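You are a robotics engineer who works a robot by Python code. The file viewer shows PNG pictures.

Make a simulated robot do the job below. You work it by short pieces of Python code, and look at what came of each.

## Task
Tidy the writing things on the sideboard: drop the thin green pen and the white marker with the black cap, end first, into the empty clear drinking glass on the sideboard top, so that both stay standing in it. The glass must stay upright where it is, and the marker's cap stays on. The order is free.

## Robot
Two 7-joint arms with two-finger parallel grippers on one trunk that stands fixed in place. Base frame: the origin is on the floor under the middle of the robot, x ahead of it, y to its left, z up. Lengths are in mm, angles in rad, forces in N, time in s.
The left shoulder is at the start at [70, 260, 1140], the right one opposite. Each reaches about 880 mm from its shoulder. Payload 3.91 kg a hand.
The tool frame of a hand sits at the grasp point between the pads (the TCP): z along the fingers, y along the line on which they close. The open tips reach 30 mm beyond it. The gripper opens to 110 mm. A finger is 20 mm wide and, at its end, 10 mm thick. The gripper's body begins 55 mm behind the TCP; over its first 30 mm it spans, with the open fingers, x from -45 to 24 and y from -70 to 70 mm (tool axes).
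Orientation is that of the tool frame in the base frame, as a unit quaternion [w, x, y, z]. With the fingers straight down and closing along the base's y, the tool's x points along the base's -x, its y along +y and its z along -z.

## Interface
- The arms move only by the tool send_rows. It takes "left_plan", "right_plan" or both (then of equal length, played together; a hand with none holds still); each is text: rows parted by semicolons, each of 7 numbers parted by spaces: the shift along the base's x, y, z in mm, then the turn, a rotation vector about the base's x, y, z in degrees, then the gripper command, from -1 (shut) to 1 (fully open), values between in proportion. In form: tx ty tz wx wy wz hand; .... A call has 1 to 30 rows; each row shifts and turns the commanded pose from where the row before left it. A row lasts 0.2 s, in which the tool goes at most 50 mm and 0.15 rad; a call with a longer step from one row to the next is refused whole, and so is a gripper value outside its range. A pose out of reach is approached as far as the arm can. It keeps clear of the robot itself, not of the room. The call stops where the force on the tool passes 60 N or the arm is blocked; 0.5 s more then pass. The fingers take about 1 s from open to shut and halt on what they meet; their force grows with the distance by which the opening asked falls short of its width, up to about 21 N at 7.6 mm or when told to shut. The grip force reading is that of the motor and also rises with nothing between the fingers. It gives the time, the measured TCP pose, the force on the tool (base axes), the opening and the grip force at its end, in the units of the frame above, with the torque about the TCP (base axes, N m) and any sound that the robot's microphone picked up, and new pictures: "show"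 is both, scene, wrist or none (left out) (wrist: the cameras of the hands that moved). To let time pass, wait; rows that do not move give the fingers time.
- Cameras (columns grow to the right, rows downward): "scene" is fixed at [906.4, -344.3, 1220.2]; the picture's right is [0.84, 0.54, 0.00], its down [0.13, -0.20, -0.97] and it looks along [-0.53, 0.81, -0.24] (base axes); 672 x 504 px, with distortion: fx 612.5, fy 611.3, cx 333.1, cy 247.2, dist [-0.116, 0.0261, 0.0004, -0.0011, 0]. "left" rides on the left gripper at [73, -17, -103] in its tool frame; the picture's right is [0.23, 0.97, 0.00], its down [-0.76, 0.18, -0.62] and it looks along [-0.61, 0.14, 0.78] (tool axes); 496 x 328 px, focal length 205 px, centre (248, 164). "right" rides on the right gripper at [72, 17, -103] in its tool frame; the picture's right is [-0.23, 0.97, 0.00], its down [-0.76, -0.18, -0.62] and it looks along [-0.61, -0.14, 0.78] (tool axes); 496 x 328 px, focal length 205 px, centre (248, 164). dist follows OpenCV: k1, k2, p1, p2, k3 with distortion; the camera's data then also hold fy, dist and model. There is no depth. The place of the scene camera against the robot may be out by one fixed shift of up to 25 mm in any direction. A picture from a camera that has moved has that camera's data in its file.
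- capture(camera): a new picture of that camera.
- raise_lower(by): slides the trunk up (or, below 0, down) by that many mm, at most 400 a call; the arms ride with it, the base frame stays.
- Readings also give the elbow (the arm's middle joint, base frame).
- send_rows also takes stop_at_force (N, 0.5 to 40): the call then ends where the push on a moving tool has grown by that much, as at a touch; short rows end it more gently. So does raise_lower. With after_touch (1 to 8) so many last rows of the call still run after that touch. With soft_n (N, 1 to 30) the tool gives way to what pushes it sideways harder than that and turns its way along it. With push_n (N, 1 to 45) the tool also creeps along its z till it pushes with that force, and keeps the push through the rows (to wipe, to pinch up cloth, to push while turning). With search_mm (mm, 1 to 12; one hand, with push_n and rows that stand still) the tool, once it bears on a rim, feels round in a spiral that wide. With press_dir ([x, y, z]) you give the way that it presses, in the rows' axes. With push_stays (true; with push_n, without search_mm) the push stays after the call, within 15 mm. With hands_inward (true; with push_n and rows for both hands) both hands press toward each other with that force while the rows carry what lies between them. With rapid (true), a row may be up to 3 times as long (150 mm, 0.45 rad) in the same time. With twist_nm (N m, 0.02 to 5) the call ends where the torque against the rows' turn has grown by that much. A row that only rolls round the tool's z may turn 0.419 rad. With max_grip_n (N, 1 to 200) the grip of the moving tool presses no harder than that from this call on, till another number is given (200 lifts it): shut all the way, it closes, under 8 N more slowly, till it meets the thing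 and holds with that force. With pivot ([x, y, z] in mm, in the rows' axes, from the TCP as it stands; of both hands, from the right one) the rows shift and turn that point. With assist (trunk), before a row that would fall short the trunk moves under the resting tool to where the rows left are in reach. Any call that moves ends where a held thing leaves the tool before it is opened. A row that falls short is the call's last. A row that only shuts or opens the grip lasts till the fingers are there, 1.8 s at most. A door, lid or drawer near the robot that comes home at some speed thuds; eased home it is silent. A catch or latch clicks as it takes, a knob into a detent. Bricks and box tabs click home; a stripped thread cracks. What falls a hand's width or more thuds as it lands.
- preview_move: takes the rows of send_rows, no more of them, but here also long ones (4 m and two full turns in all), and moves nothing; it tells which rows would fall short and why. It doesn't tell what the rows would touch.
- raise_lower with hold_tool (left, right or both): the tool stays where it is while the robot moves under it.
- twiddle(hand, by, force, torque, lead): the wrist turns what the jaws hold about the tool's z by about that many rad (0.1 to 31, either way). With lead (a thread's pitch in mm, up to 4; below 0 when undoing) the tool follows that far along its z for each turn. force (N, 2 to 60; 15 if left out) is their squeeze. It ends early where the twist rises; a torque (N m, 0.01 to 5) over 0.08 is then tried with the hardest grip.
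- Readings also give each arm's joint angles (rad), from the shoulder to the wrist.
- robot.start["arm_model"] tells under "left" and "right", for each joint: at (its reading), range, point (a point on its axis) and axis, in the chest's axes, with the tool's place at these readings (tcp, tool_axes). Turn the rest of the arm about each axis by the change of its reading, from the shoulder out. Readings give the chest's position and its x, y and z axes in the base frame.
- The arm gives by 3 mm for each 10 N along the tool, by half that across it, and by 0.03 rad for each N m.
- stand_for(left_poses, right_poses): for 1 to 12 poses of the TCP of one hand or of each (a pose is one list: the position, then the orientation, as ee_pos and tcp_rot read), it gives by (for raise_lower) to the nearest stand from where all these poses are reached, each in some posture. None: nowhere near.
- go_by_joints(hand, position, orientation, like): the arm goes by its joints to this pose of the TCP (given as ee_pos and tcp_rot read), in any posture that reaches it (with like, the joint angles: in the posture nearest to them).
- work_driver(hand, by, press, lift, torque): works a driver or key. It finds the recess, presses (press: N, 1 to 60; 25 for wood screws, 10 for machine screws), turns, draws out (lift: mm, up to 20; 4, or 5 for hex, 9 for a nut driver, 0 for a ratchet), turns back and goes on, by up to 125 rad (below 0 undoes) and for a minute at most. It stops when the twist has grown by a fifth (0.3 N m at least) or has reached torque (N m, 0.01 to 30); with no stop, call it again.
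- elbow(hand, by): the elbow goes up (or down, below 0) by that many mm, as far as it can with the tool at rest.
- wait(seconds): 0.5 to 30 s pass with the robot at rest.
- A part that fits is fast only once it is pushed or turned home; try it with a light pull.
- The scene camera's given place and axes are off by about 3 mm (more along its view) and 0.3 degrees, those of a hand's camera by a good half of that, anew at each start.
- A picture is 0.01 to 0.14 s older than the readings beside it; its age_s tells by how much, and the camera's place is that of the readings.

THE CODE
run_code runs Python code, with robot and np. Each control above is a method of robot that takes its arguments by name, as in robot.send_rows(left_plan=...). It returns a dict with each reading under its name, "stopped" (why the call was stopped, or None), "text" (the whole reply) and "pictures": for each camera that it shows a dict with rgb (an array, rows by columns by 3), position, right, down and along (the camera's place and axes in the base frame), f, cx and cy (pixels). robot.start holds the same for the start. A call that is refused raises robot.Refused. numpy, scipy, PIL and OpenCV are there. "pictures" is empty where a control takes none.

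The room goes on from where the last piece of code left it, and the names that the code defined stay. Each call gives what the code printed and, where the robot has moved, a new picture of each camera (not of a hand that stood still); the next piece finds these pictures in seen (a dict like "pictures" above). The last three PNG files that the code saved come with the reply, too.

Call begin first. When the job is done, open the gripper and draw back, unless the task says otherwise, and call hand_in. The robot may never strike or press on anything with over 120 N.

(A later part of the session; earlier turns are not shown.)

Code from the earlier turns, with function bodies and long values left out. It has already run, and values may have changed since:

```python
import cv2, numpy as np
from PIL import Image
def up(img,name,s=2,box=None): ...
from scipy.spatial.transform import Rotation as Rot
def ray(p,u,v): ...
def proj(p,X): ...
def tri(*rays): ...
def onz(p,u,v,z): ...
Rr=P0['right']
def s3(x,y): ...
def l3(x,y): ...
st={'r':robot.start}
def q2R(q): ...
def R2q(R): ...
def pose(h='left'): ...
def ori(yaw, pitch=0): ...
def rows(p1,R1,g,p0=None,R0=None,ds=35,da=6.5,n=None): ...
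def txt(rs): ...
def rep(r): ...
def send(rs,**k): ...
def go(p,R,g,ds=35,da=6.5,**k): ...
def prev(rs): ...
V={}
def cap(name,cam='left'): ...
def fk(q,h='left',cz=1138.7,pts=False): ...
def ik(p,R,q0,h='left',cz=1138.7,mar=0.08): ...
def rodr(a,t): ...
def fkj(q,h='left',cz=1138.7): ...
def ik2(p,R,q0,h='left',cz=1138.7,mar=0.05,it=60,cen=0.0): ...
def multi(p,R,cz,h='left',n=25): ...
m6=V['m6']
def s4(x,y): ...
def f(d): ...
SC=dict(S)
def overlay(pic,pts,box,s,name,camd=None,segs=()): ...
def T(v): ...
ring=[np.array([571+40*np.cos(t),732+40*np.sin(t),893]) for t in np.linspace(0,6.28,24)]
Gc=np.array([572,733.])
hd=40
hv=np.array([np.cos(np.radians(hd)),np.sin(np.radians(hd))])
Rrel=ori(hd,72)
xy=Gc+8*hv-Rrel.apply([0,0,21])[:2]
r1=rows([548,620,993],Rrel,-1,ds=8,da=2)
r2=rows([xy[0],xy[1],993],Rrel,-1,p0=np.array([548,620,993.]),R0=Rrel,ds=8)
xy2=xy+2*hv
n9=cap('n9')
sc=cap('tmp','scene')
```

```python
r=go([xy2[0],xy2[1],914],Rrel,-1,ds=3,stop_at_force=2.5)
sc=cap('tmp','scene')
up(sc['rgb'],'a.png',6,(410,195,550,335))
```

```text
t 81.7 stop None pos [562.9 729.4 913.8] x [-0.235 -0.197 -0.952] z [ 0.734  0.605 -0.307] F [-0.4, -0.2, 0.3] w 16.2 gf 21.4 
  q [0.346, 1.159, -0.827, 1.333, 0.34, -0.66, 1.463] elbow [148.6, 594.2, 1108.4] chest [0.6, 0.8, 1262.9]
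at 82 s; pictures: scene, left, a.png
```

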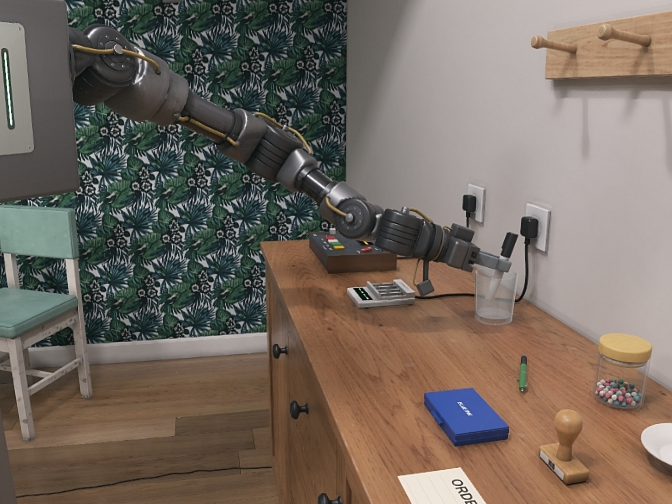

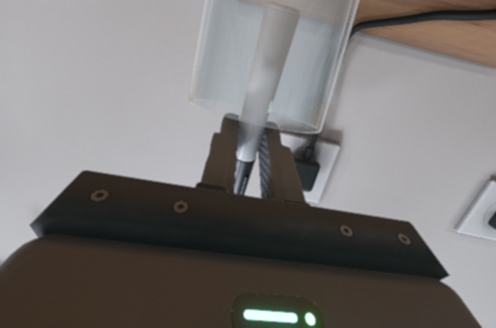

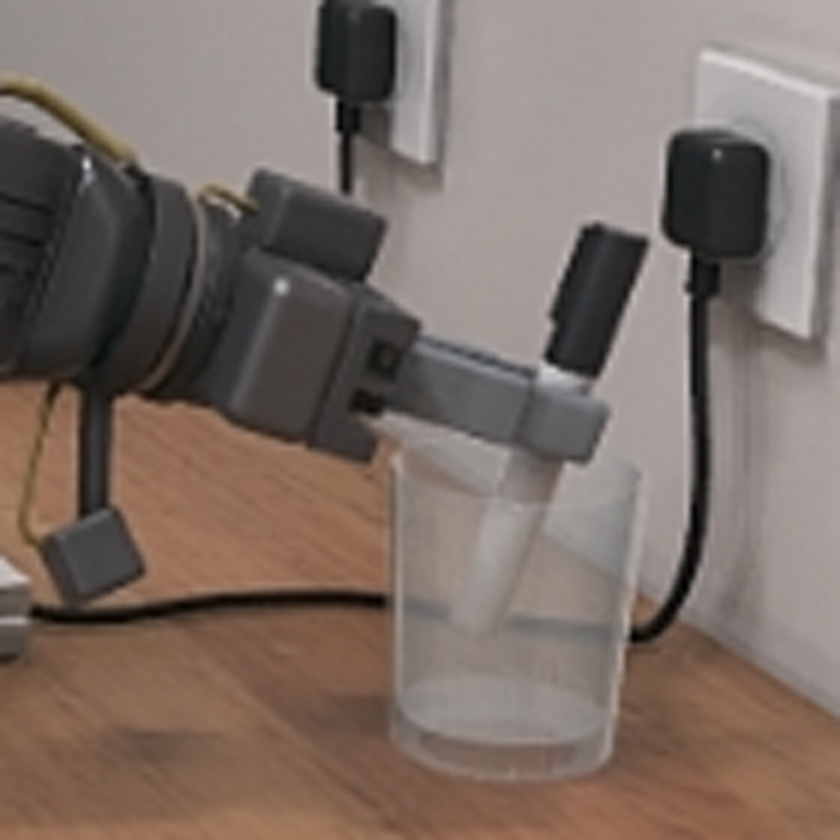

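```python
send([[0,0,0,0,0,0,-0.72],[0,0,0,0,0,0,-0.6],[0,0,0,0,0,0,-0.45],[0,0,0,0,0,0,-0.45],[0,0,0,0,0,0,-0.45]])
rep(robot.wait(seconds=1.5))
sc=cap('tmp','scene')
up(sc['rgb'],'a.png',6,(410,195,550,335))
```

```text
t 83.2 stop None pos [563.2 728.9 913.8] x [-0.236 -0.199 -0.951] z [ 0.734  0.606 -0.308] F [-0.3, 1.2, 0.0] w 30.8 gf 0.0 
  q [0.346, 1.157, -0.826, 1.335, 0.339, -0.661, 1.463] elbow [149.3, 597.6, 1107.4] chest [0.6, 0.8, 1262.9]
t 84.7 stop None pos [563.1 728.9 913.8] x [-0.236 -0.199 -0.951] z [ 0.734  0.606 -0.308] F [-0.3, 1.0, -0.6] w 30.8 gf 0.1 
  q [0.346, 1.157, -0.826, 1.335, 0.339, -0.661, 1.463] elbow [149.3, 597.6, 1107.4] chest [0.6, 0.8, 1262.9]
at 85 s; pictures: scene, left, a.png
```

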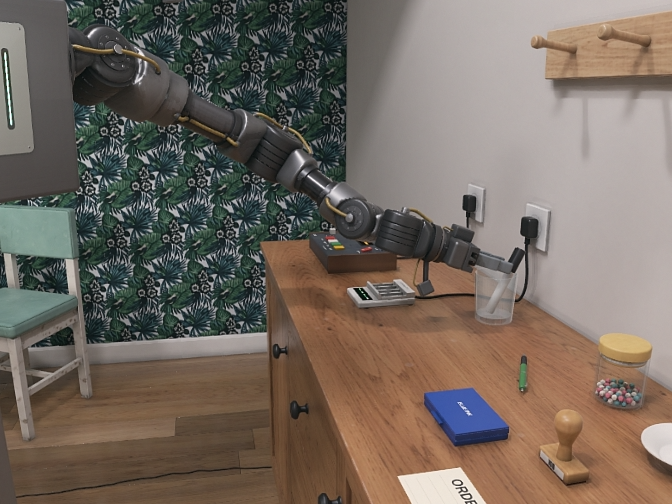

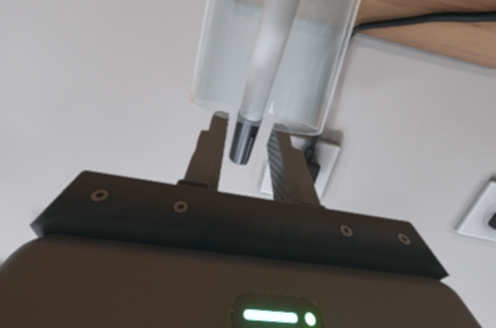

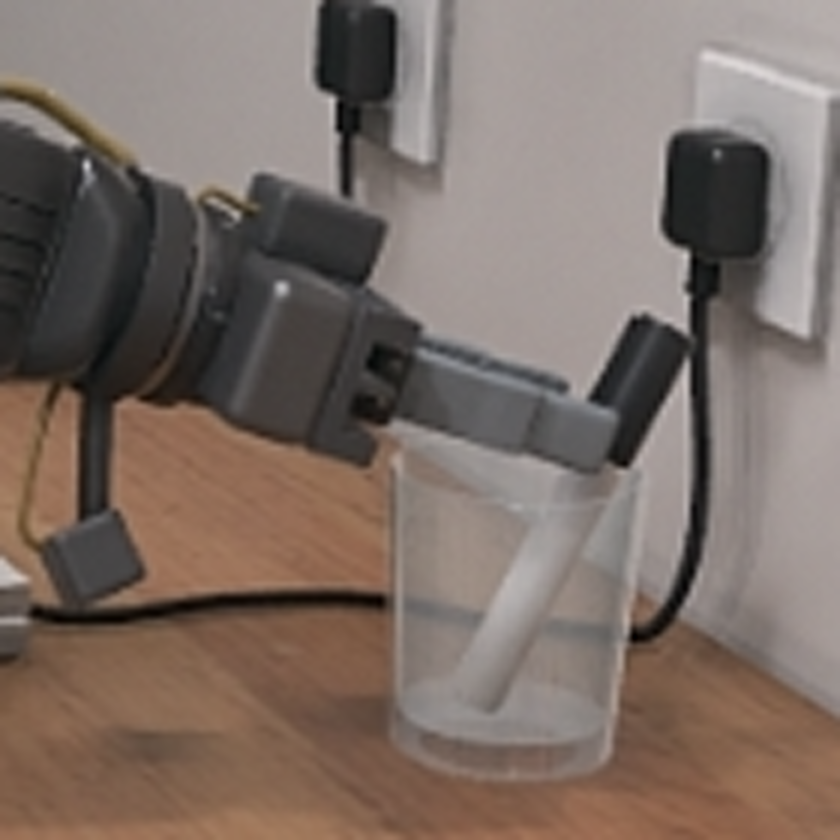

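```python
p,R=pose()
go(p+R.apply([0,0,-70])+[0,0,10],None,-0.45,ds=10)
go([560,560,1030],ori(20,60),-0.3,ds=25,da=5)
for cz in (1110,1140,1170):
    for z in (830,880,920):
        print(cz,z,*multi([694,511,z],ori(-75.4),cz)[:2],sep='\n    ')
```

```text
t 86.8 stop None pos [513.  685.2 946. ] x [-0.237 -0.2   -0.951] z [ 0.733  0.606 -0.31 ] F [-0.7, -0.9, 0.0] w 30.8 gf 0.1 
  q [0.183, 1.316, -0.836, 1.676, 0.503, -0.864, 1.454] elbow [111.0, 620.5, 1152.4] chest [0.5, 0.7, 1262.9]
t 88.7 stop None pos [ 559.7  559.2 1029.7] x [-0.467 -0.167 -0.868] z [ 0.816  0.297 -0.496] F [0.1, 0.2, -0.2] w 38.6 gf 0.0 
  q [0.443, 1.368, -0.623, 1.963, -0.431, -0.834, 1.803] elbow [133.4, 628.7, 1187.1] chest [0.7, 0.5, 1262.9]
1110
    830
    (0.32, array([ 1.25,  0.42,  0.17,  0.35, -0.54, -1.64, -1.23]), array([ 406.,  418., 1031.]))
    (0.29, array([ 1.19,  0.33,  0.08,  0.5 ,  0.32, -1.72, -1.97]), array([ 412.,  386., 1006.]))
1110
    880
    (0.28, array([ 1.35,  0.43,  0.19,  0.31, -0.68, -1.71, -1.1 ]), array([ 409.,  424., 1064.]))
    (0.18, array([ 1.25,  0.34, -0.  ,  0.53,  0.44, -1.83, -2.07]), array([ 418.,  387., 1027.]))
1110
    920
    (0.24, array([ 1.43,  0.44,  0.19,  0.28, -0.73, -1.77, -1.06]), array([ 411.,  426., 1092.]))
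    (0.11, array([ 1.31,  0.35, -0.06,  0.54,  0.48, -1.9 , -2.1 ]), array([ 422.,  390., 1049.]))
1140
    830
    (0.37, array([ 1.17,  0.38,  0.17,  0.44, -0.23, -1.64, -1.5 ]), array([ 404.,  404., 1030.]))
1140
    880
    (0.3, array([ 1.29,  0.42,  0.18,  0.34, -0.61, -1.67, -1.16]), array([ 407.,  421., 1074.]))
    (0.24, array([ 1.21,  0.34,  0.05,  0.52,  0.38, -1.76, -2.02]), array([ 415.,  386., 1044.]))
1140
    920
    (0.27, array([ 1.37,  0.43,  0.19,  0.3 , -0.7 , -1.73, -1.08]), array([ 410.,  425., 1101.]))
    (0.16, array([ 1.26,  0.35, -0.02,  0.54,  0.45, -1.85, -2.08]), array([ 419.,  388., 1062.]))
1170
    830
    (0.29, array([ 1.18,  0.36,  0.14,  0.33,  0.  , -1.53, -1.7 ]), array([ 408.,  396., 1063.]))
1170
    880
    (0.33, array([ 1.23,  0.41,  0.17,  0.36, -0.49, -1.63, -1.27]), array([ 405.,  416., 1085.]))
    (0.31, array([ 1.18,  0.33,  0.1 ,  0.49,  0.27, -1.7 , -1.93]), array([ 411.,  387., 1062.]))
1170
    920
    (0.3, array([ 1.31,  0.43,  0.18,  0.33, -0.64, -1.69, -1.14]), array([ 408.,  422., 1111.]))
    (0.22, array([ 1.22,  0.34,  0.03,  0.53,  0.4 , -1.79, -2.04]), array([ 416.,  386., 1078.]))
at 89 s; pictures: scene, left
```

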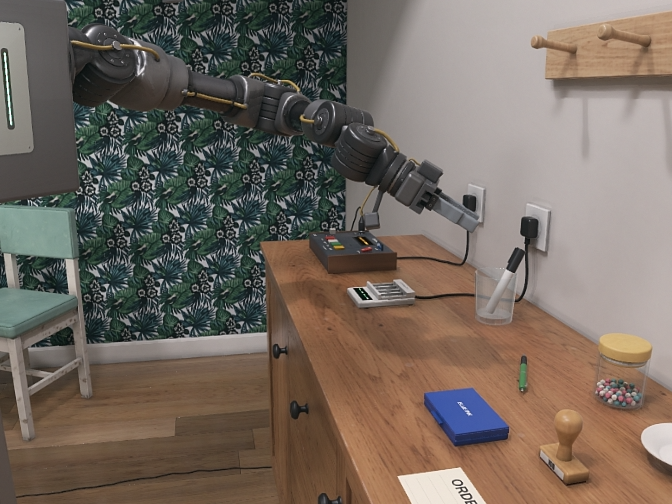

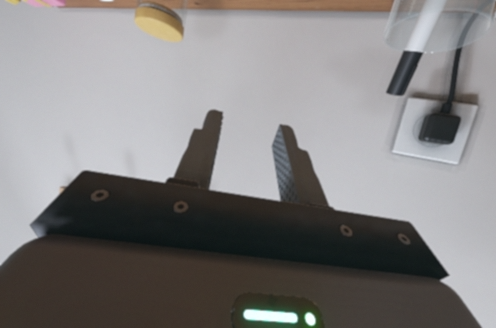

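```python
print('jar lid',tri(ray(SC,*s3(975,428)),ray(m6,*l3(492,378)),ray(Rr,*l3(1393,480))))
print('jar base',onz(SC,*s3(955,597),800))
print('wall',onz(SC,*s3(780,368),800),onz(SC,*s3(1110,570),800))
for uv in [(547,78),(547,35),(671,75)]:
    o,d=ray(SC,*uv); t=(1455-o[0]-o[1])/(d[0]+d[1]); print('rail',(o+t*d).round())
for uv in [(537,42),(606,31)]:
    o,d=ray(SC,*uv); t=(1360-o[0]-o[1])/(d[0]+d[1]); print('peg',(o+t*d).round())
go([600,500,1110],ori(0,50),-0.3,ds=25,da=5)
rep(robot.raise_lower(by=-110))
q0=np.array(st['r']['left_joint angles']); cz=st['r']['chest position'][2]
qt,e,P=ik2(np.array([685,525,930.]),ori(-75.4),np.array([1.25,0.38,0.1,0.55,0,-1.85,-1.7]),cz=cz); print(qt.round(2),e)
for s in np.linspace(0,1,8):
    X,RR,P,J=fkj(q0+(qt-q0)*s,cz=cz); print('   ',X.round(),RR[:,2].round(2),'elb',P[3].round(),'wr',P[5].round(),'cam',(X+RR@[73,-17,-103]).round())
```

```text
jar lid (array([831.2, 504. , 885.5]), [2.6, 1.8, 0.8])
jar base [833.2 510.  800. ]
wall [687.2 779.  800. ] [896.9 578.6 800. ]
rail [ 613.  842. 1251.]
rail [ 607.  848. 1330.]
rail [ 844.  611. 1249.]
peg [ 617.  743. 1308.]
peg [ 753.  607. 1309.]
t 90.2 stop None pos [ 601.2  500.1 1108.5] x [-0.644  0.001 -0.765] z [ 0.765  0.002 -0.644] F [0.4, -0.4, 0.3] w 38.6 gf 0.1 
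  q [0.935, 1.21, -0.585, 1.836, -1.159, -0.482, 1.852] elbow [206.1, 608.5, 1192.6] chest [0.1, 0.5, 1262.1]
t 92.2 stop None pos [599.  499.7 999.5] x [-0.643  0.003 -0.765] z [ 0.765  0.001 -0.643] F [1.4, 0.0, 1.0] w 38.6 gf 0.1 
  q [0.939, 1.21, -0.586, 1.833, -1.161, -0.48, 1.85] elbow [206.1, 607.4, 1082.4] chest [-0.1, 0.5, 1150.8]
[ 1.19  0.38  0.15  0.67 -0.   -1.89 -1.72] 0.034926925481124145
    [ 600.  501. 1001.] [ 0.77  0.   -0.64] elb [ 206.  608. 1083.] wr [ 455.  500. 1123.] cam [ 475.  483. 1011.]
    [ 666.  536. 1068.] [ 0.88  0.15 -0.45] elb [ 240.  589. 1069.] wr [ 499.  508. 1153.] cam [ 541.  523. 1047.]
    [ 702.  585. 1113.] [ 0.88  0.34 -0.34] elb [ 274.  566. 1058.] wr [ 535.  520. 1178.] cam [ 579.  567. 1083.]
    [ 716.  631. 1123.] [ 0.78  0.51 -0.37] elb [ 306.  540. 1050.] wr [ 568.  535. 1193.] cam [ 592.  604. 1105.]
    [ 716.  659. 1095.] [ 0.63  0.58 -0.52] elb [ 335.  510. 1046.] wr [ 597.  549. 1195.] cam [ 594.  627. 1110.]
    [ 710.  652. 1042.] [ 0.44  0.51 -0.74] elb [ 362.  478. 1044.] wr [ 627.  555. 1182.] cam [ 600.  632. 1102.]
    [700. 607. 980.] [ 0.23  0.3  -0.92] elb [ 386.  442. 1046.] wr [ 656.  549. 1156.] cam [ 619.  623. 1077.]
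    [685. 525. 930.] [ 0.  0. -1.] elb [ 406.  405. 1051.] wr [ 685.  525. 1120.] cam [ 650.  591. 1033.]
at 92 s; pictures: scene, right, left
```

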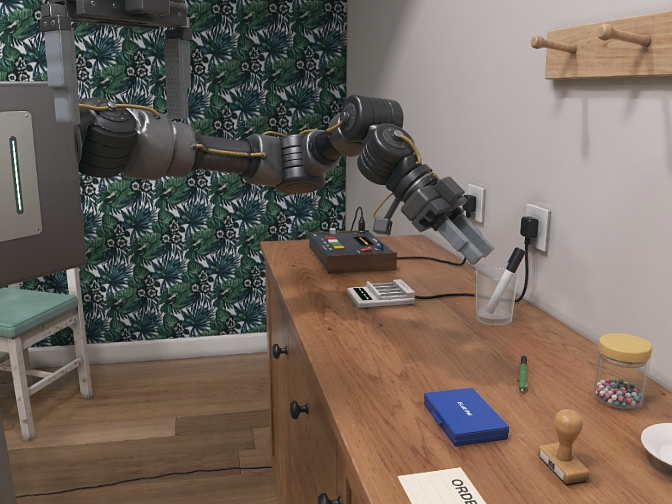

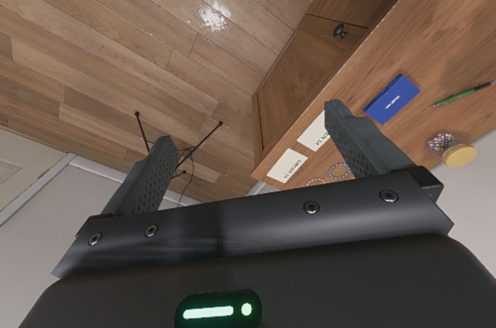

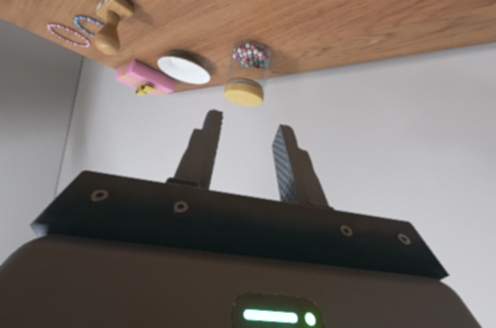

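```python
def tilt(head,ang): return Rot.from_rotvec(np.radians(ang)*np.array([np.sin(np.radians(head)),-np.cos(np.radians(head)),0]))
WP=[(np.array([640,400,1030.]),ori(5,60),[0.8,0.3,0.1,1.6,0,-1.3,0]),
    (np.array([680,450,960.]),tilt(15,25)*ori(-75.4),[1.1,0.3,0.1,1.0,0,-1.8,-1.7]),
    (np.array([688,530,905.]),ori(-75.4),[1.2,0.38,0.15,0.55,0,-1.8,-1.7])]
qa=q0;QS=[]
for p,R,seed in WP:
    qt,e,P=ik2(p,R,np.array(seed,float),cz=cz); print(qt.round(2),round(e,1));QS.append(qt)
    for s in np.linspace(0,1,6):
        X,RR,P,J=fkj(qa+(qt-qa)*s,cz=cz); print('   ',X.round(),RR[:,2].round(2),'elb',P[3].round(),'wr',P[5].round(),'cam',(X+RR@[73,-17,-103]).round())
    qa=qt
```

```text
[ 0.77 -0.16  0.63  2.   -0.29 -1.65 -0.31] 0.1
    [ 600.  501. 1001.] [ 0.77  0.   -0.64] elb [ 206.  608. 1083.] wr [ 455.  500. 1123.] cam [ 475.  483. 1011.]
    [ 669.  415. 1099.] [ 0.95 -0.06 -0.31] elb [ 271.  559. 1030.] wr [ 489.  427. 1157.] cam [ 548.  420. 1059.]
    [ 686.  387. 1178.] [ 1.    0.01 -0.06] elb [319. 491. 981.] wr [ 497.  385. 1189.] cam [ 579.  387. 1109.]
    [ 680.  405. 1197.] [ 0.99  0.16 -0.03] elb [349. 408. 940.] wr [ 492.  374. 1202.] cam [ 577.  385. 1124.]
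    [ 665.  424. 1140.] [ 0.95  0.23 -0.22] elb [359. 316. 912.] wr [ 485.  381. 1182.] cam [ 554.  389. 1090.]
    [ 640.  400. 1030.] [ 0.86  0.08 -0.5 ] elb [350. 219. 898.] wr [ 476.  386. 1125.] cam [ 516.  372. 1018.]
[ 0.87  0.23  0.19  1.44  0.06 -1.91 -1.66] 0.0
    [ 640.  400. 1030.] [ 0.86  0.08 -0.5 ] elb [350. 219. 898.] wr [ 476.  386. 1125.] cam [ 516.  372. 1018.]
    [ 659.  400. 1022.] [ 0.81  0.05 -0.59] elb [358. 246. 903.] wr [ 506.  392. 1133.] cam [ 532.  398. 1022.]
    [ 673.  405. 1010.] [ 0.74  0.04 -0.68] elb [364. 273. 911.] wr [ 533.  398. 1139.] cam [ 549.  424. 1028.]
    [682. 414. 995.] [ 0.64  0.05 -0.76] elb [368. 300. 919.] wr [ 559.  405. 1140.] cam [ 567.  452. 1036.]
    [684. 429. 978.] [ 0.53  0.07 -0.84] elb [370. 327. 928.] wr [ 582.  415. 1138.] cam [ 586.  479. 1042.]
    [680. 450. 960.] [ 0.41  0.11 -0.91] elb [371. 354. 939.] wr [ 602.  429. 1132.] cam [ 605.  505. 1046.]
[ 1.2   0.39  0.15  0.59 -0.01 -1.81 -1.72] 0.2
    [680. 450. 960.] [ 0.41  0.11 -0.91] elb [371. 354. 939.] wr [ 602.  429. 1132.] cam [ 605.  505. 1046.]
    [692. 468. 949.] [ 0.33  0.1  -0.94] elb [381. 364. 961.] wr [ 630.  449. 1127.] cam [ 625.  524. 1041.]
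    [699. 486. 938.] [ 0.25  0.09 -0.97] elb [390. 375. 983.] wr [ 652.  469. 1121.] cam [ 640.  544. 1034.]
    [701. 503. 926.] [ 0.16  0.07 -0.98] elb [ 397.  386. 1005.] wr [ 670.  490. 1113.] cam [ 649.  562. 1027.]
    [697. 518. 915.] [ 0.08  0.04 -1.  ] elb [ 402.  397. 1028.] wr [ 682.  511. 1105.] cam [ 654.  580. 1018.]
    [688. 530. 905.] [-0.  0. -1.] elb [ 406.  407. 1052.] wr [ 688.  530. 1095.] cam [ 653.  596. 1008.]
at 92 s; pictures: none, as the robot has not moved
```

```python
p,R,_=WP[0]
r=robot.go_by_joints(hand='left',position=list(p),orientation=R2q(R),like=[0.7,0.1,0.45,2.0,-0.3,-1.6,0.0]); rep(r)
```

```text
t 93.5 stop None pos [ 640.6  400.6 1030.6] x [-0.5   -0.046 -0.865] z [ 0.862  0.073 -0.502] F [0.2, -0.5, 0.2] w 38.6 gf 0.1 
  q [1.121, 0.997, -0.77, 1.955, -1.21, -0.841, 2.122] elbow [283.1, 564.0, 1073.5] chest [-0.3, 0.4, 1151.8]
at 94 s; pictures: scene, left
```

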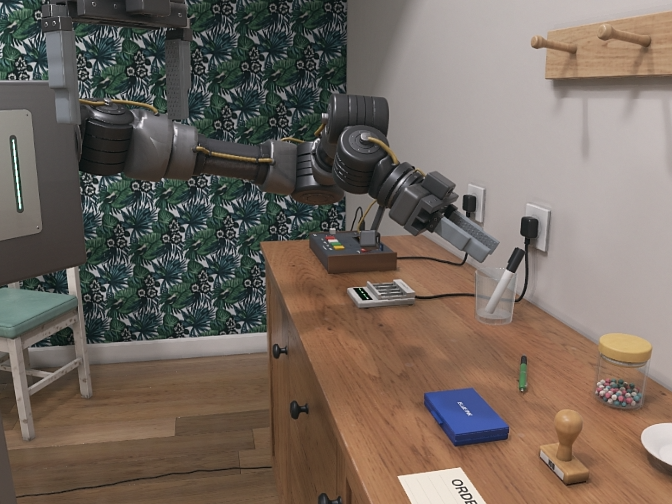

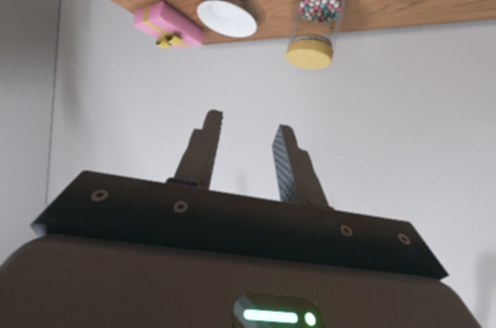

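```python
rs=rows([770,380,1080],ori(8,85),-0.3,ds=25,da=5); prev(rs); send(rs)
rep(robot.elbow(hand='left',by=-200))
```

```text
every row is in reach
t 95.2 stop None pos [ 768.9  381.6 1079. ] x [-0.086 -0.013 -0.996] z [ 0.986  0.139 -0.086] F [-0.4, 1.1, -0.1] w 38.6 gf 0.0 
  q [1.1, 0.822, -1.011, 1.614, 0.014, -0.859, 1.203] elbow [326.1, 520.4, 1041.5] chest [-0.7, 0.6, 1152.4]
t 97.0 stop None pos [ 769.   379.6 1078.9] x [-0.086 -0.013 -0.996] z [ 0.987  0.136 -0.087] F [0.1, -0.4, -0.5] w 38.6 gf 0.0 
  q [0.738, 0.276, -0.026, 1.613, -0.073, -0.871, 0.274] elbow [338.1, 362.7, 903.7] chest [0.5, -0.9, 1149.8]
at 97 s; pictures: scene, left
```

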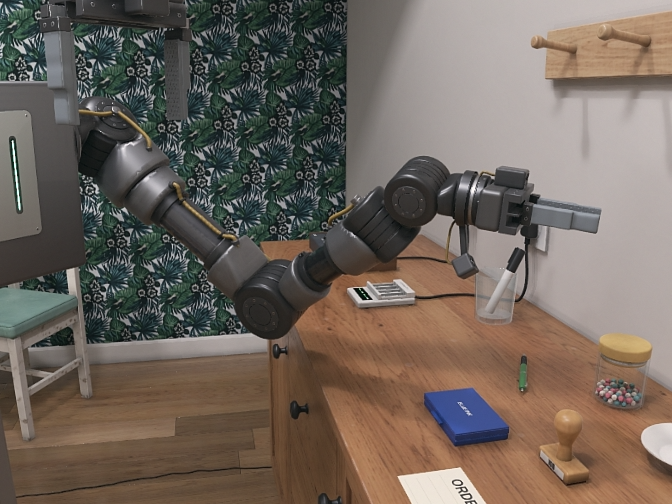

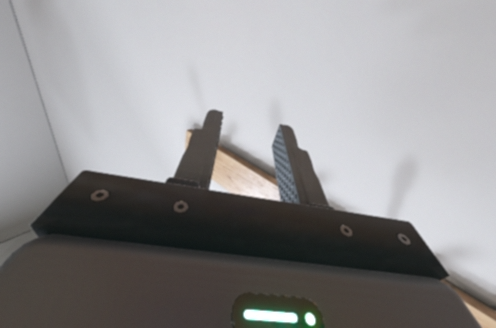

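```python
Rb=tilt(15,30)*ori(-75.4)
r1=rows([730,460,990],Rb,-0.3,ds=20,da=6)
r2=rows([686,535,905],ori(-75.4),-0.3,p0=np.array([730,460,990.]),R0=Rb,ds=15,da=4)
print(len(r1),len(r2)); prev(r1+r2)
send(r1)
prev(rows([686,535,905],ori(-75.4),-0.3,ds=15,da=4))
```

```text
17 9
every row is in reach
t 101.1 stop None pos [730.3 457.9 991.3] x [-0.25   0.968  0.001] z [ 0.489  0.127 -0.863] F [-0.9, 0.1, -0.7] w 38.6 gf 0.1 
  q [1.454, 0.651, -0.874, 0.89, -1.45, -0.672, 0.251] elbow [387.0, 470.4, 1135.3] chest [1.1, 1.0, 1151.0]
every row is in reach
at 101 s; pictures: scene, left
```

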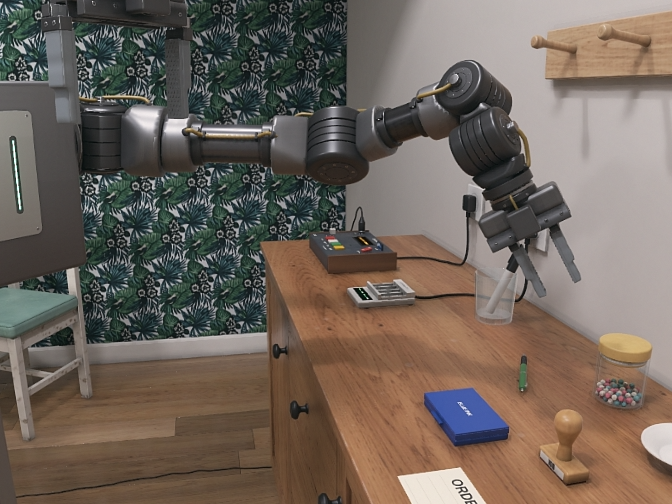

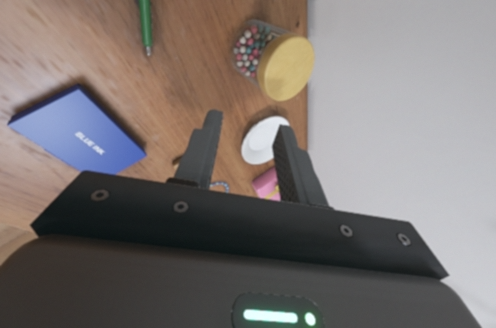

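```python
r1=rows([686,535,905],ori(-75.4),-0.3,ds=12,da=3)
r2=rows([694,511,830],ori(-75.4),-0.3,p0=np.array([686,535,905.]),R0=ori(-75.4),ds=10)
prev(r1+r2)
send(r1)
up(cap('p1')['rgb'],'a.png',3)
```

```text
every row is in reach
t 103.9 stop None pos [685.9 535.8 904.2] x [-0.25   0.968  0.004] z [-0.002  0.004 -1.   ] F [0.1, 1.6, 0.1] w 38.6 gf 0.0 
  q [1.435, 0.483, 0.035, 0.089, -0.625, -1.529, -1.178] elbow [409.2, 437.3, 1136.6] chest [-0.3, -0.3, 1152.3]
at 104 s; pictures: scene, left, a.png
```

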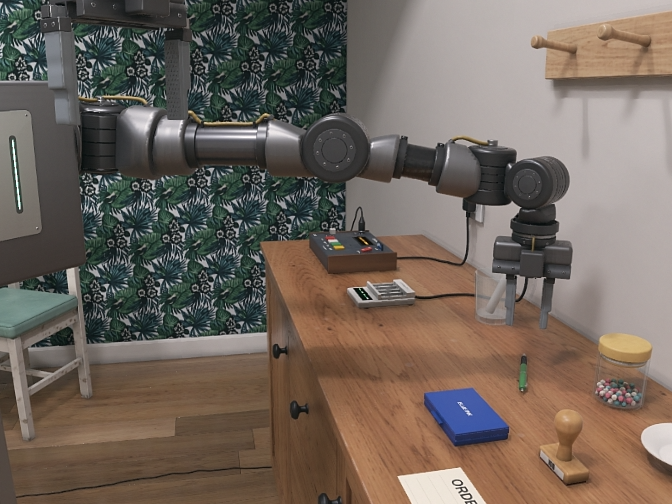

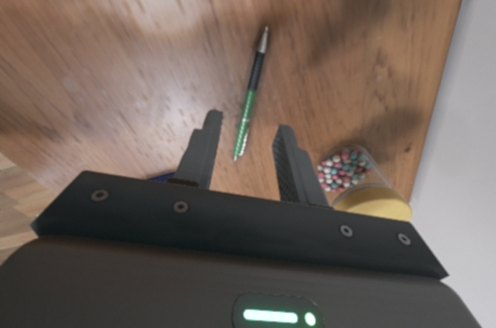

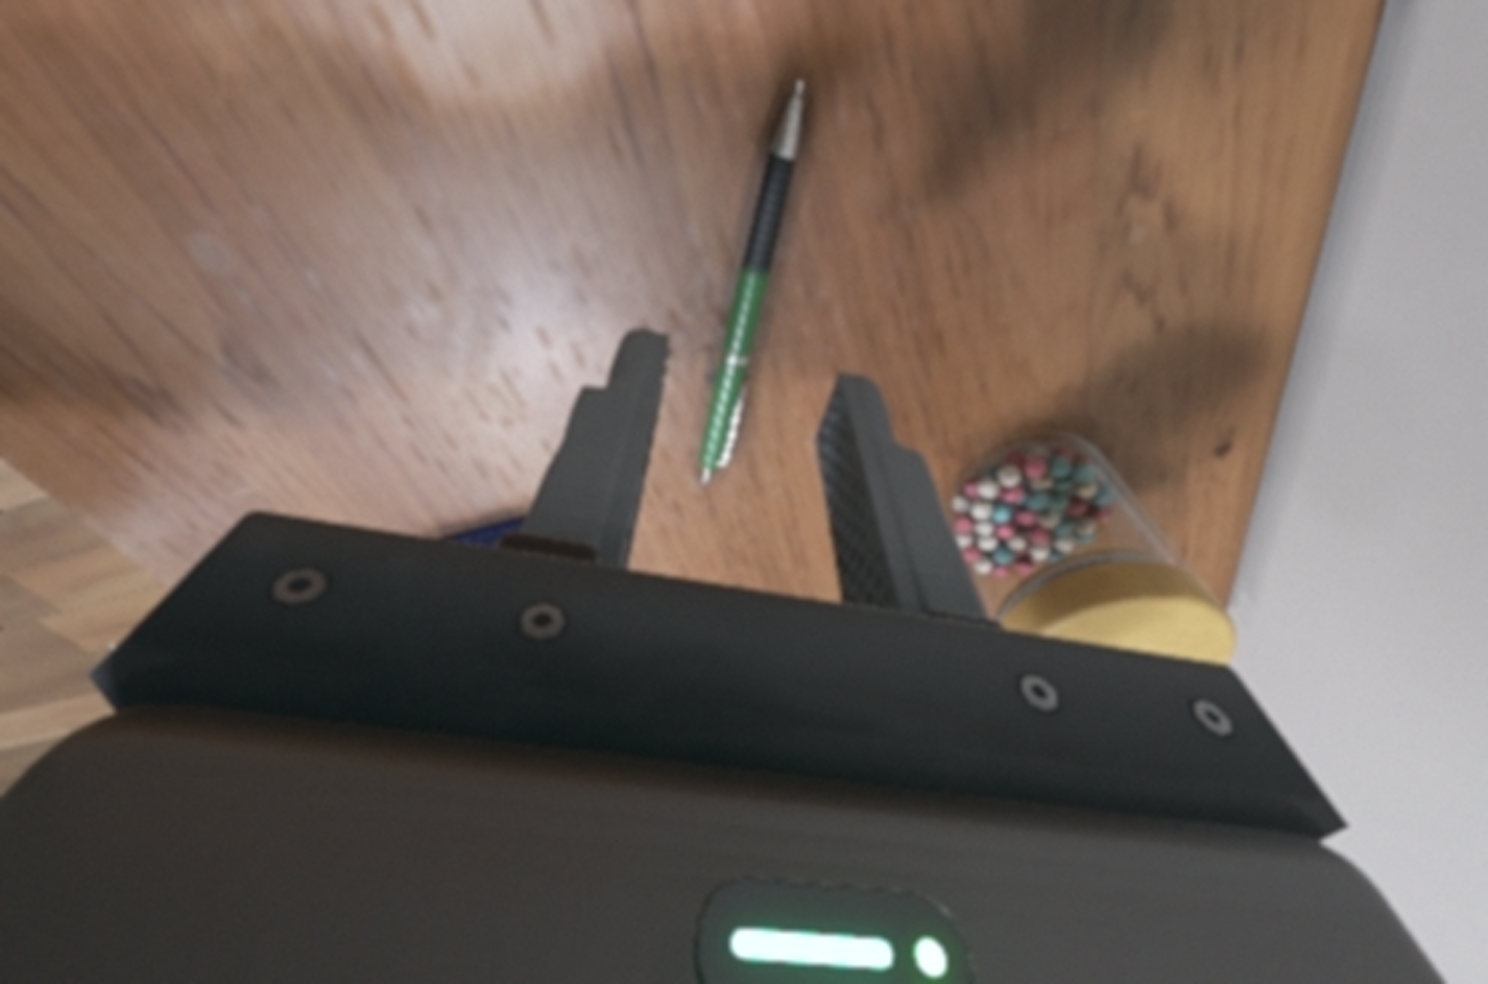

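```python
p1=V['p1']
pts={n:onz(p1,*l3(*uv),805) for n,uv in [('tip',(800,80)),('cone',(784,158)),('g/b',(756,271)),('ring',(735,360)),('clipend',(742,398)),('back',(708,470)),('click',(704,487))]}
for n,X in pts.items(): print(n,X,np.linalg.norm(X-pts['tip']).round(1))
d=pts['click']-pts['tip']; yawp=np.degrees(np.arctan2(d[1],d[0])); print(yawp)
u=d/np.linalg.norm(d); gp=pts['tip']+u*70; print(gp)
go([gp[0],gp[1],850],ori(yawp),-0.45,ds=8)
up(cap('p2')['rgb'],'a.png',3)
```

```text
tip [673.4 593.6 805. ] 0.0
cone [679.1 574.9 805. ] 19.5
g/b [687.5 541.8 805. ] 53.7
ring [695.8 510.2 805. ] 86.4
clipend [705.3 497.5 805. ] 101.3
back [708.4 461.2 805. ] 136.9
click [710.7 452.4 805. ] 146.0
-75.20252207656559
[691.27822397 525.92157576 805.        ]
t 105.8 stop None pos [692.3 525.7 850. ] x [-0.261  0.965 -0.004] z [ 0.002 -0.004 -1.   ] F [-0.4, 0.2, -0.1] w 30.6 gf 0.0 
  q [1.281, 0.435, 0.119, 0.232, -0.391, -1.539, -1.367] elbow [408.5, 422.9, 1079.6] chest [0.7, 1.0, 1149.2]
at 106 s; pictures: scene, left, a.png
```

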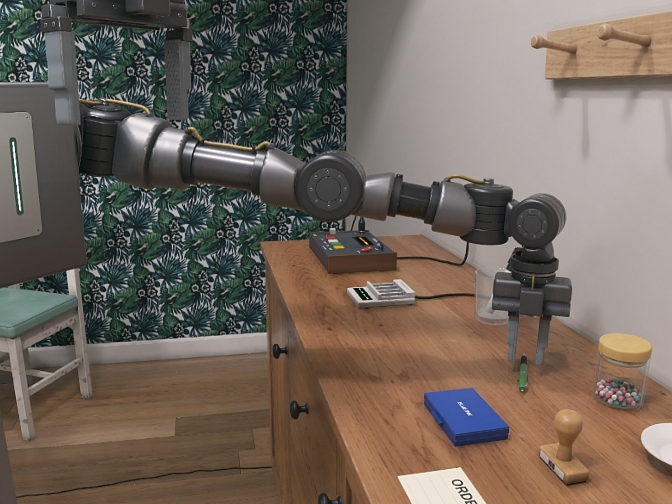

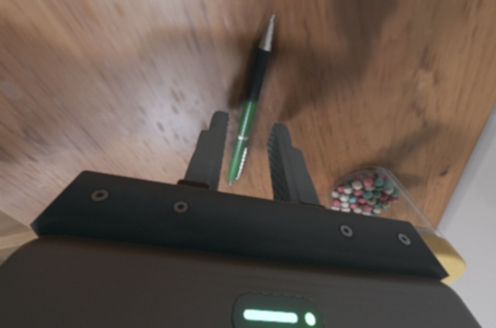

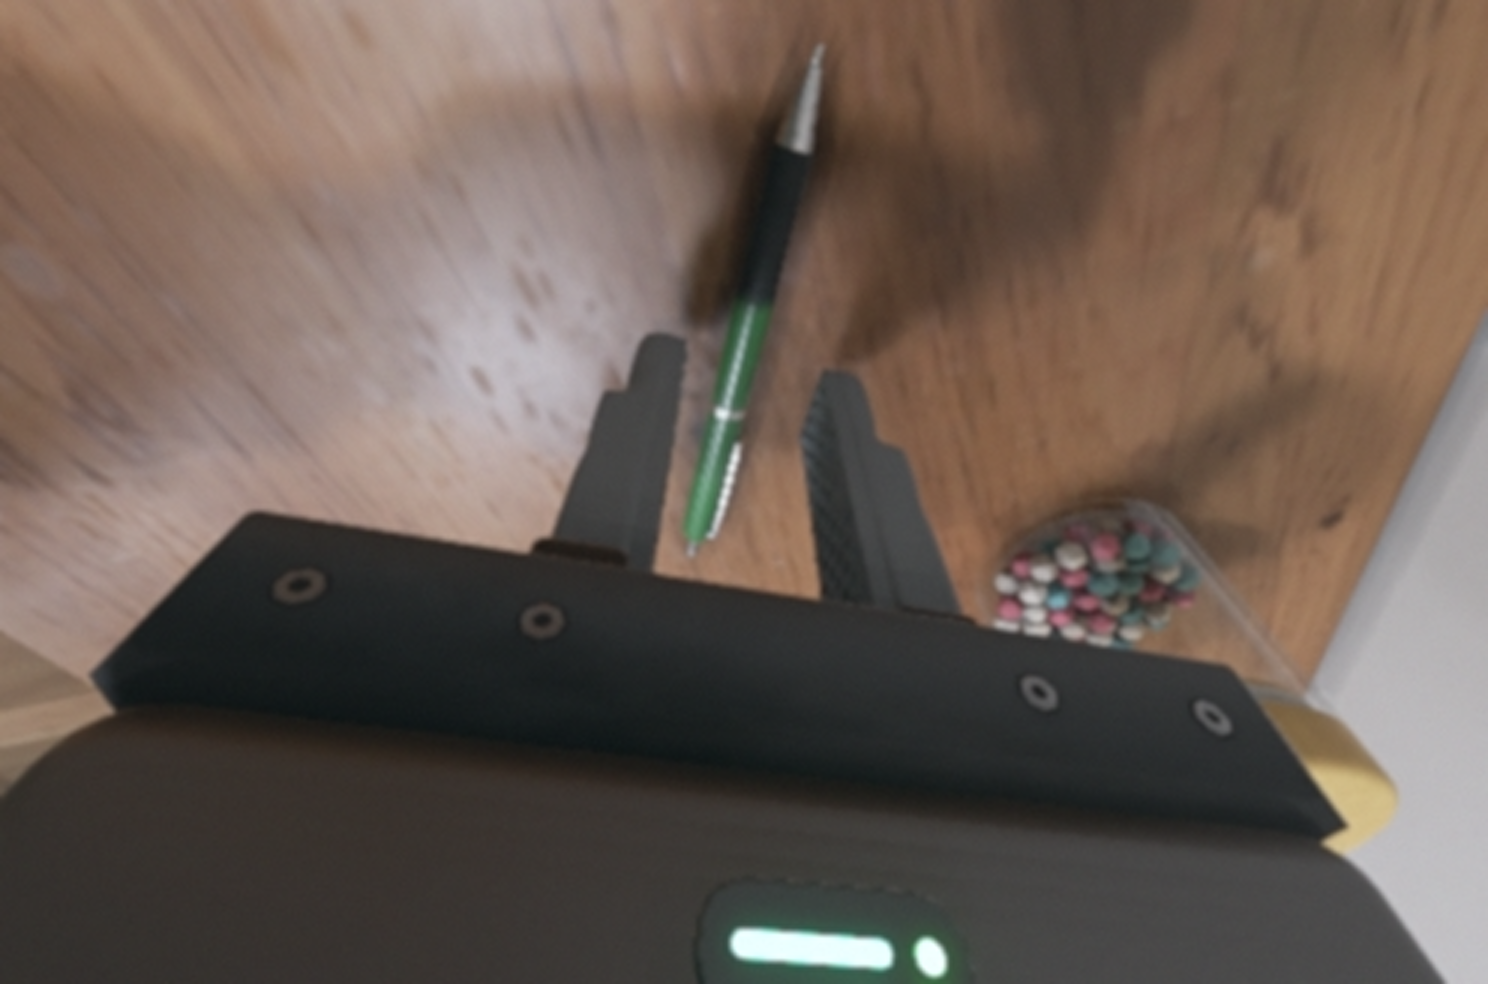

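```python
p2=V['p2']
t=onz(p2,*l3(821,46),805); c=onz(p2,*l3(690,555),805); print(t,c,onz(p2,*l3(729,413),805),onz(p2,*l3(756,304),805))
u=(c-t)/np.linalg.norm(c-t); gp=t+u*73.5; yawp=np.degrees(np.arctan2(u[1],u[0])); print(gp,yawp)
go([gp[0]-0.5,gp[1],837],ori(yawp),-0.45,ds=4)
r=send([[0,0,-1,0,0,0,-0.45]]*12,stop_at_force=3)
up(cap('p3')['rgb'],'a.png',3)
```

```text
[672.3 592.6 805. ] [708.6 453.9 805. ] [694.7 509.7 805. ] [686.1 540.9 805. ]
[690.90935022 521.49485191 805.        ] -75.33373190581443
t 107.1 stop None pos [689.1 522.8 837.3] x [-0.248  0.969  0.004] z [-0.002  0.004 -1.   ] F [-0.1, -0.5, -0.1] w 30.6 gf 0.0 
  q [1.21, 0.415, 0.147, 0.326, -0.365, -1.569, -1.395] elbow [401.4, 415.0, 1058.3] chest [-0.2, 0.5, 1154.7]
t 109.7 stop stopped in row 10 (left hand): the force on the tool changed by as much as was asked; the commanded pose now lies on the row's line, as far along as the tool got pos [689.9 521.7 829.5] x [-0.251  0.968  0.004] z [-0.002  0.004 -1.   ] F [-0.2, 0.1, 1.4] w 30.1 gf 0.1 
  q [1.218, 0.414, 0.136, 0.3, -0.332, -1.548, -1.421] elbow [401.9, 416.3, 1057.8] chest [0.8, 0.3, 1149.6]
at 110 s; pictures: scene, left, a.png
```

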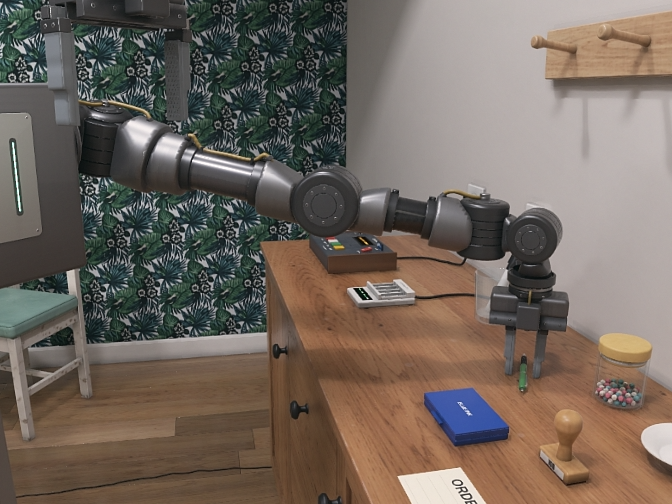

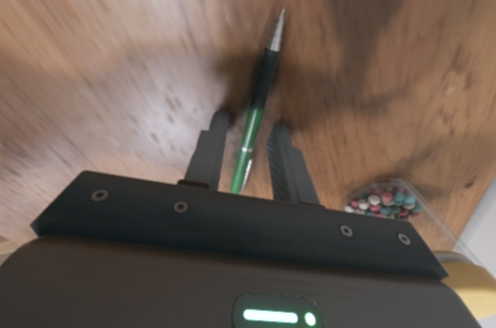

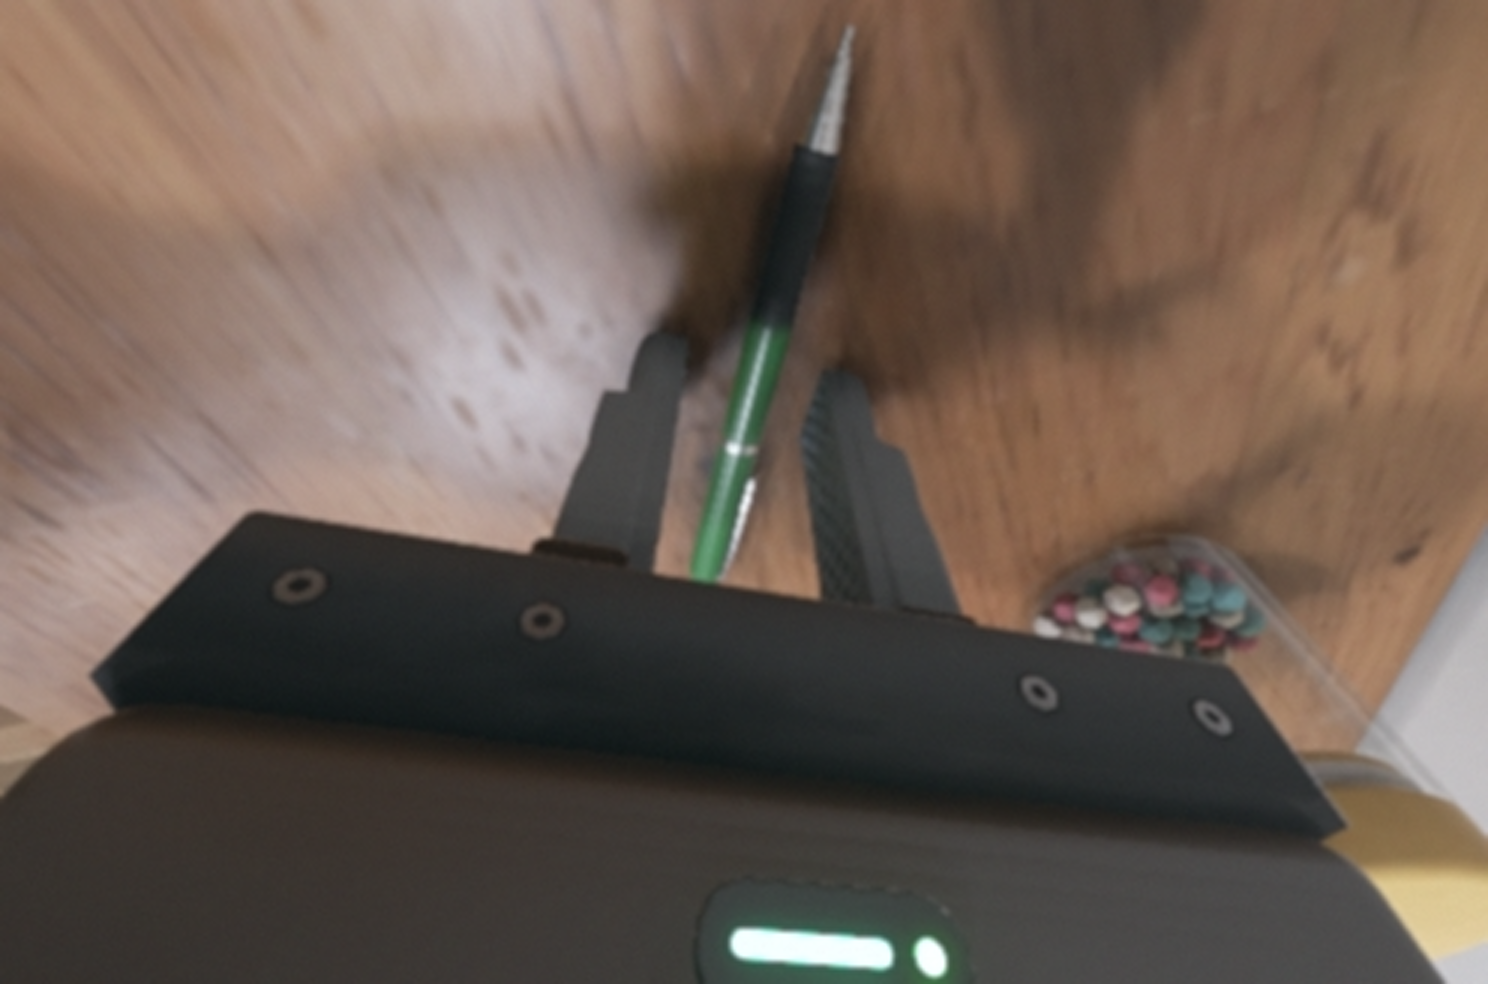

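```python
send([[0,0,0.4,0,0,0,-0.45]])
send([[0,0,0,0,0,0,-0.6],[0,0,0,0,0,0,-0.72],[0,0,0,0,0,0,-0.82],[0,0,0,0,0,0,-1],[0,0,0,0,0,0,-1]])
cap('p4')
send([[0,0,3,0,0,0,-1]]*5)
cap('p5')
rep(robot.wait(seconds=4))
cap('p6')
up(np.hstack([V[k]['rgb'][0:220,190:320] for k in ('p4','p5','p6')]),'a.png',4)
```

```text
t 110.4 stop None pos [688.5 523.5 830.1] x [-0.251  0.968  0.004] z [-0.002  0.004 -1.   ] F [-0.3, 0.6, 0.3] w 30.7 gf 0.2 
  q [1.21, 0.415, 0.143, 0.316, -0.351, -1.559, -1.405] elbow [404.5, 417.3, 1056.7] chest [0.9, 0.4, 1149.6]
t 112.6 stop None pos [688.4 523.4 830.5] x [-0.251  0.968  0.004] z [-0.002  0.004 -1.   ] F [-0.3, -1.3, 1.4] w 9.1 gf 20.9 
  q [1.21, 0.415, 0.143, 0.318, -0.353, -1.56, -1.403] elbow [404.5, 417.3, 1056.7] chest [0.8, 0.4, 1149.6]
t 114.1 stop None pos [689.8 522.9 845.8] x [-0.251  0.968  0.003] z [-0.003  0.002 -1.   ] F [0.1, -0.2, -0.6] w 9.1 gf 20.9 
  q [1.213, 0.417, 0.159, 0.354, -0.393, -1.604, -1.37] elbow [403.0, 419.4, 1056.0] chest [1.0, 0.3, 1149.6]
t 118.1 stop None pos [689.8 522.8 845.8] x [-0.251  0.968  0.004] z [-0.002  0.004 -1.   ] F [-0.7, -0.2, -0.2] w 9.1 gf 21.3 
  q [1.213, 0.417, 0.161, 0.356, -0.394, -1.606, -1.368] elbow [403.0, 419.4, 1056.0] chest [0.9, 0.5, 1149.6]
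at 118 s; pictures: scene, left, a.png
```

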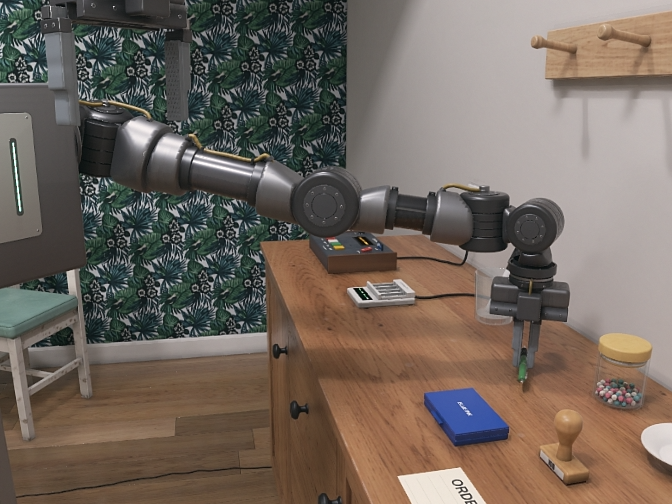

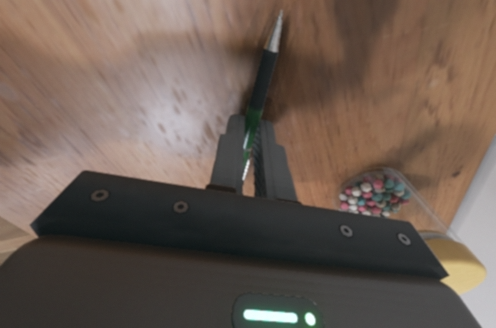

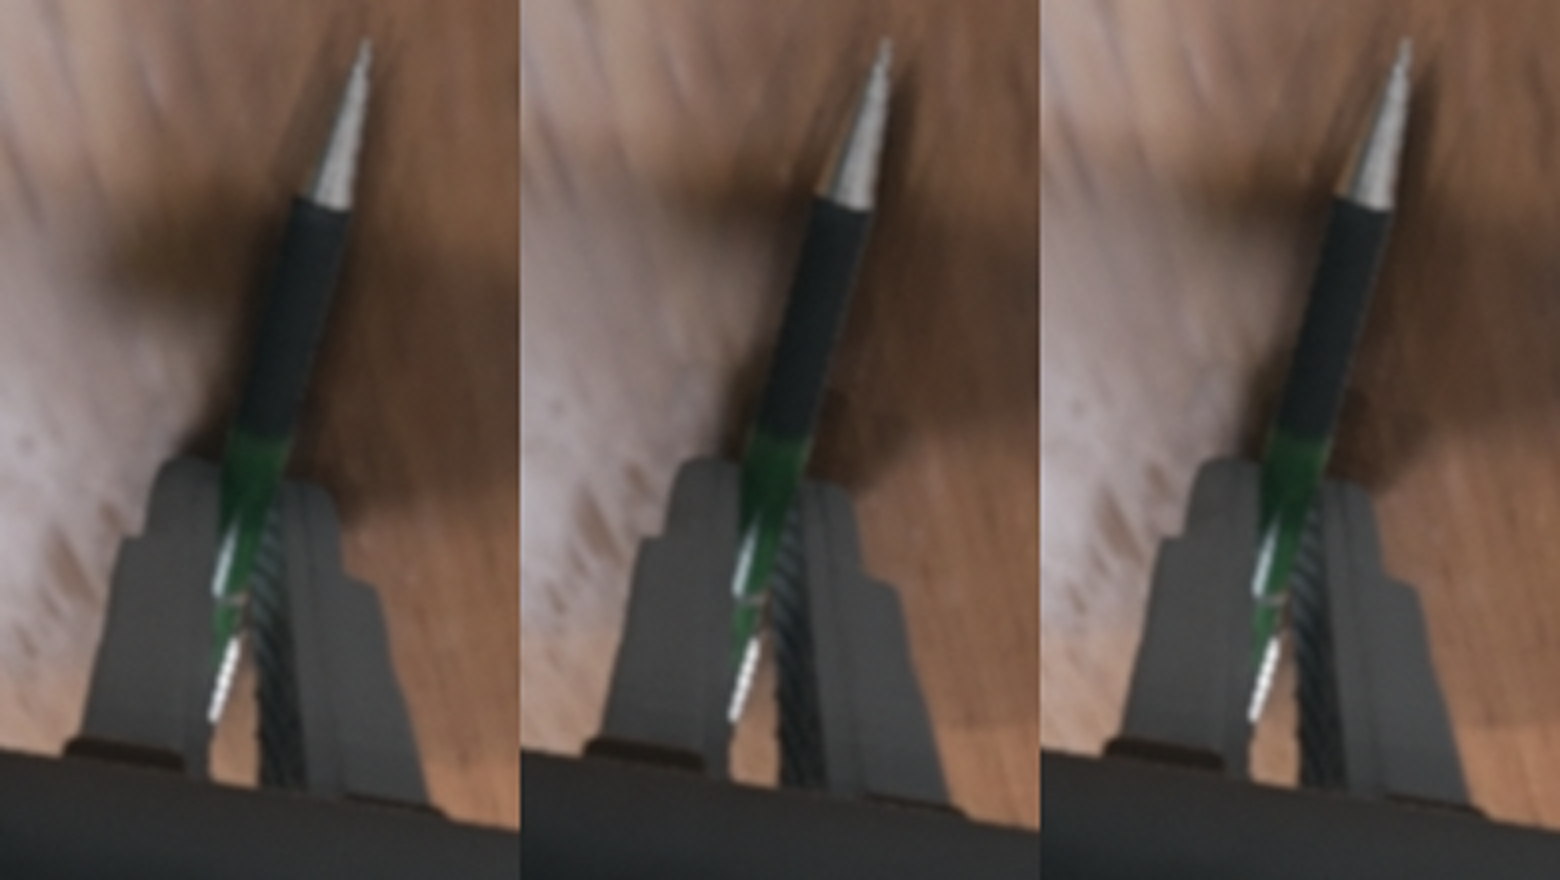

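```python
Ra=tilt(15,14)*ori(-40)
pA=np.array([688,523,865.]);pB=np.array([675,530,875.]);pC=np.array([640,545,893.]);pD=np.array([575,590,920.])
r0=rows(pA,None,-1,ds=5)
R0=pose()[1]
r1=rows(pB,Ra,-1,p0=pA,R0=R0,ds=6,da=2)
r2=rows(pC,ori(12,35),-1,p0=pB,R0=Ra,ds=6,da=2)
print(len(r0),len(r1),len(r2))
prev(r0+r1)
r=send(r0+r1); cap('p7')
if not r['stopped']:
    r2=rows(pC,ori(12,35),-1,ds=6,da=2); prev(r2[:30]); r=send(r2)
cap('p8')
up(np.hstack([V[k]['rgb'][0:220,190:320] for k in ('p6','p7','p8')]),'a.png',4)
```

```text
4 20 29
every row is in reach
t 123.2 stop None pos [672.9 528.9 875.4] x [-0.746  0.651 -0.139] z [ 0.237  0.065 -0.969] F [-0.2, 0.0, 0.8] w 9.1 gf 20.9 
  q [0.913, 0.321, 0.41, 1.066, -0.38, -1.785, -0.855] elbow [370.3, 392.5, 952.8] chest [0.9, 0.4, 1149.6]
every row is in reach
t 129.4 stop None pos [642.2 546.2 892.1] x [-0.8   -0.17  -0.575] z [ 0.563  0.116 -0.818] F [-0.2, 0.7, -0.5] w 9.1 gf 20.9 
  q [0.721, 0.192, 0.592, 1.517, -0.04, -1.655, -0.398] elbow [333.4, 350.0, 890.9] chest [0.9, 0.4, 1149.6]
at 129 s; pictures: scene, left, a.png
```

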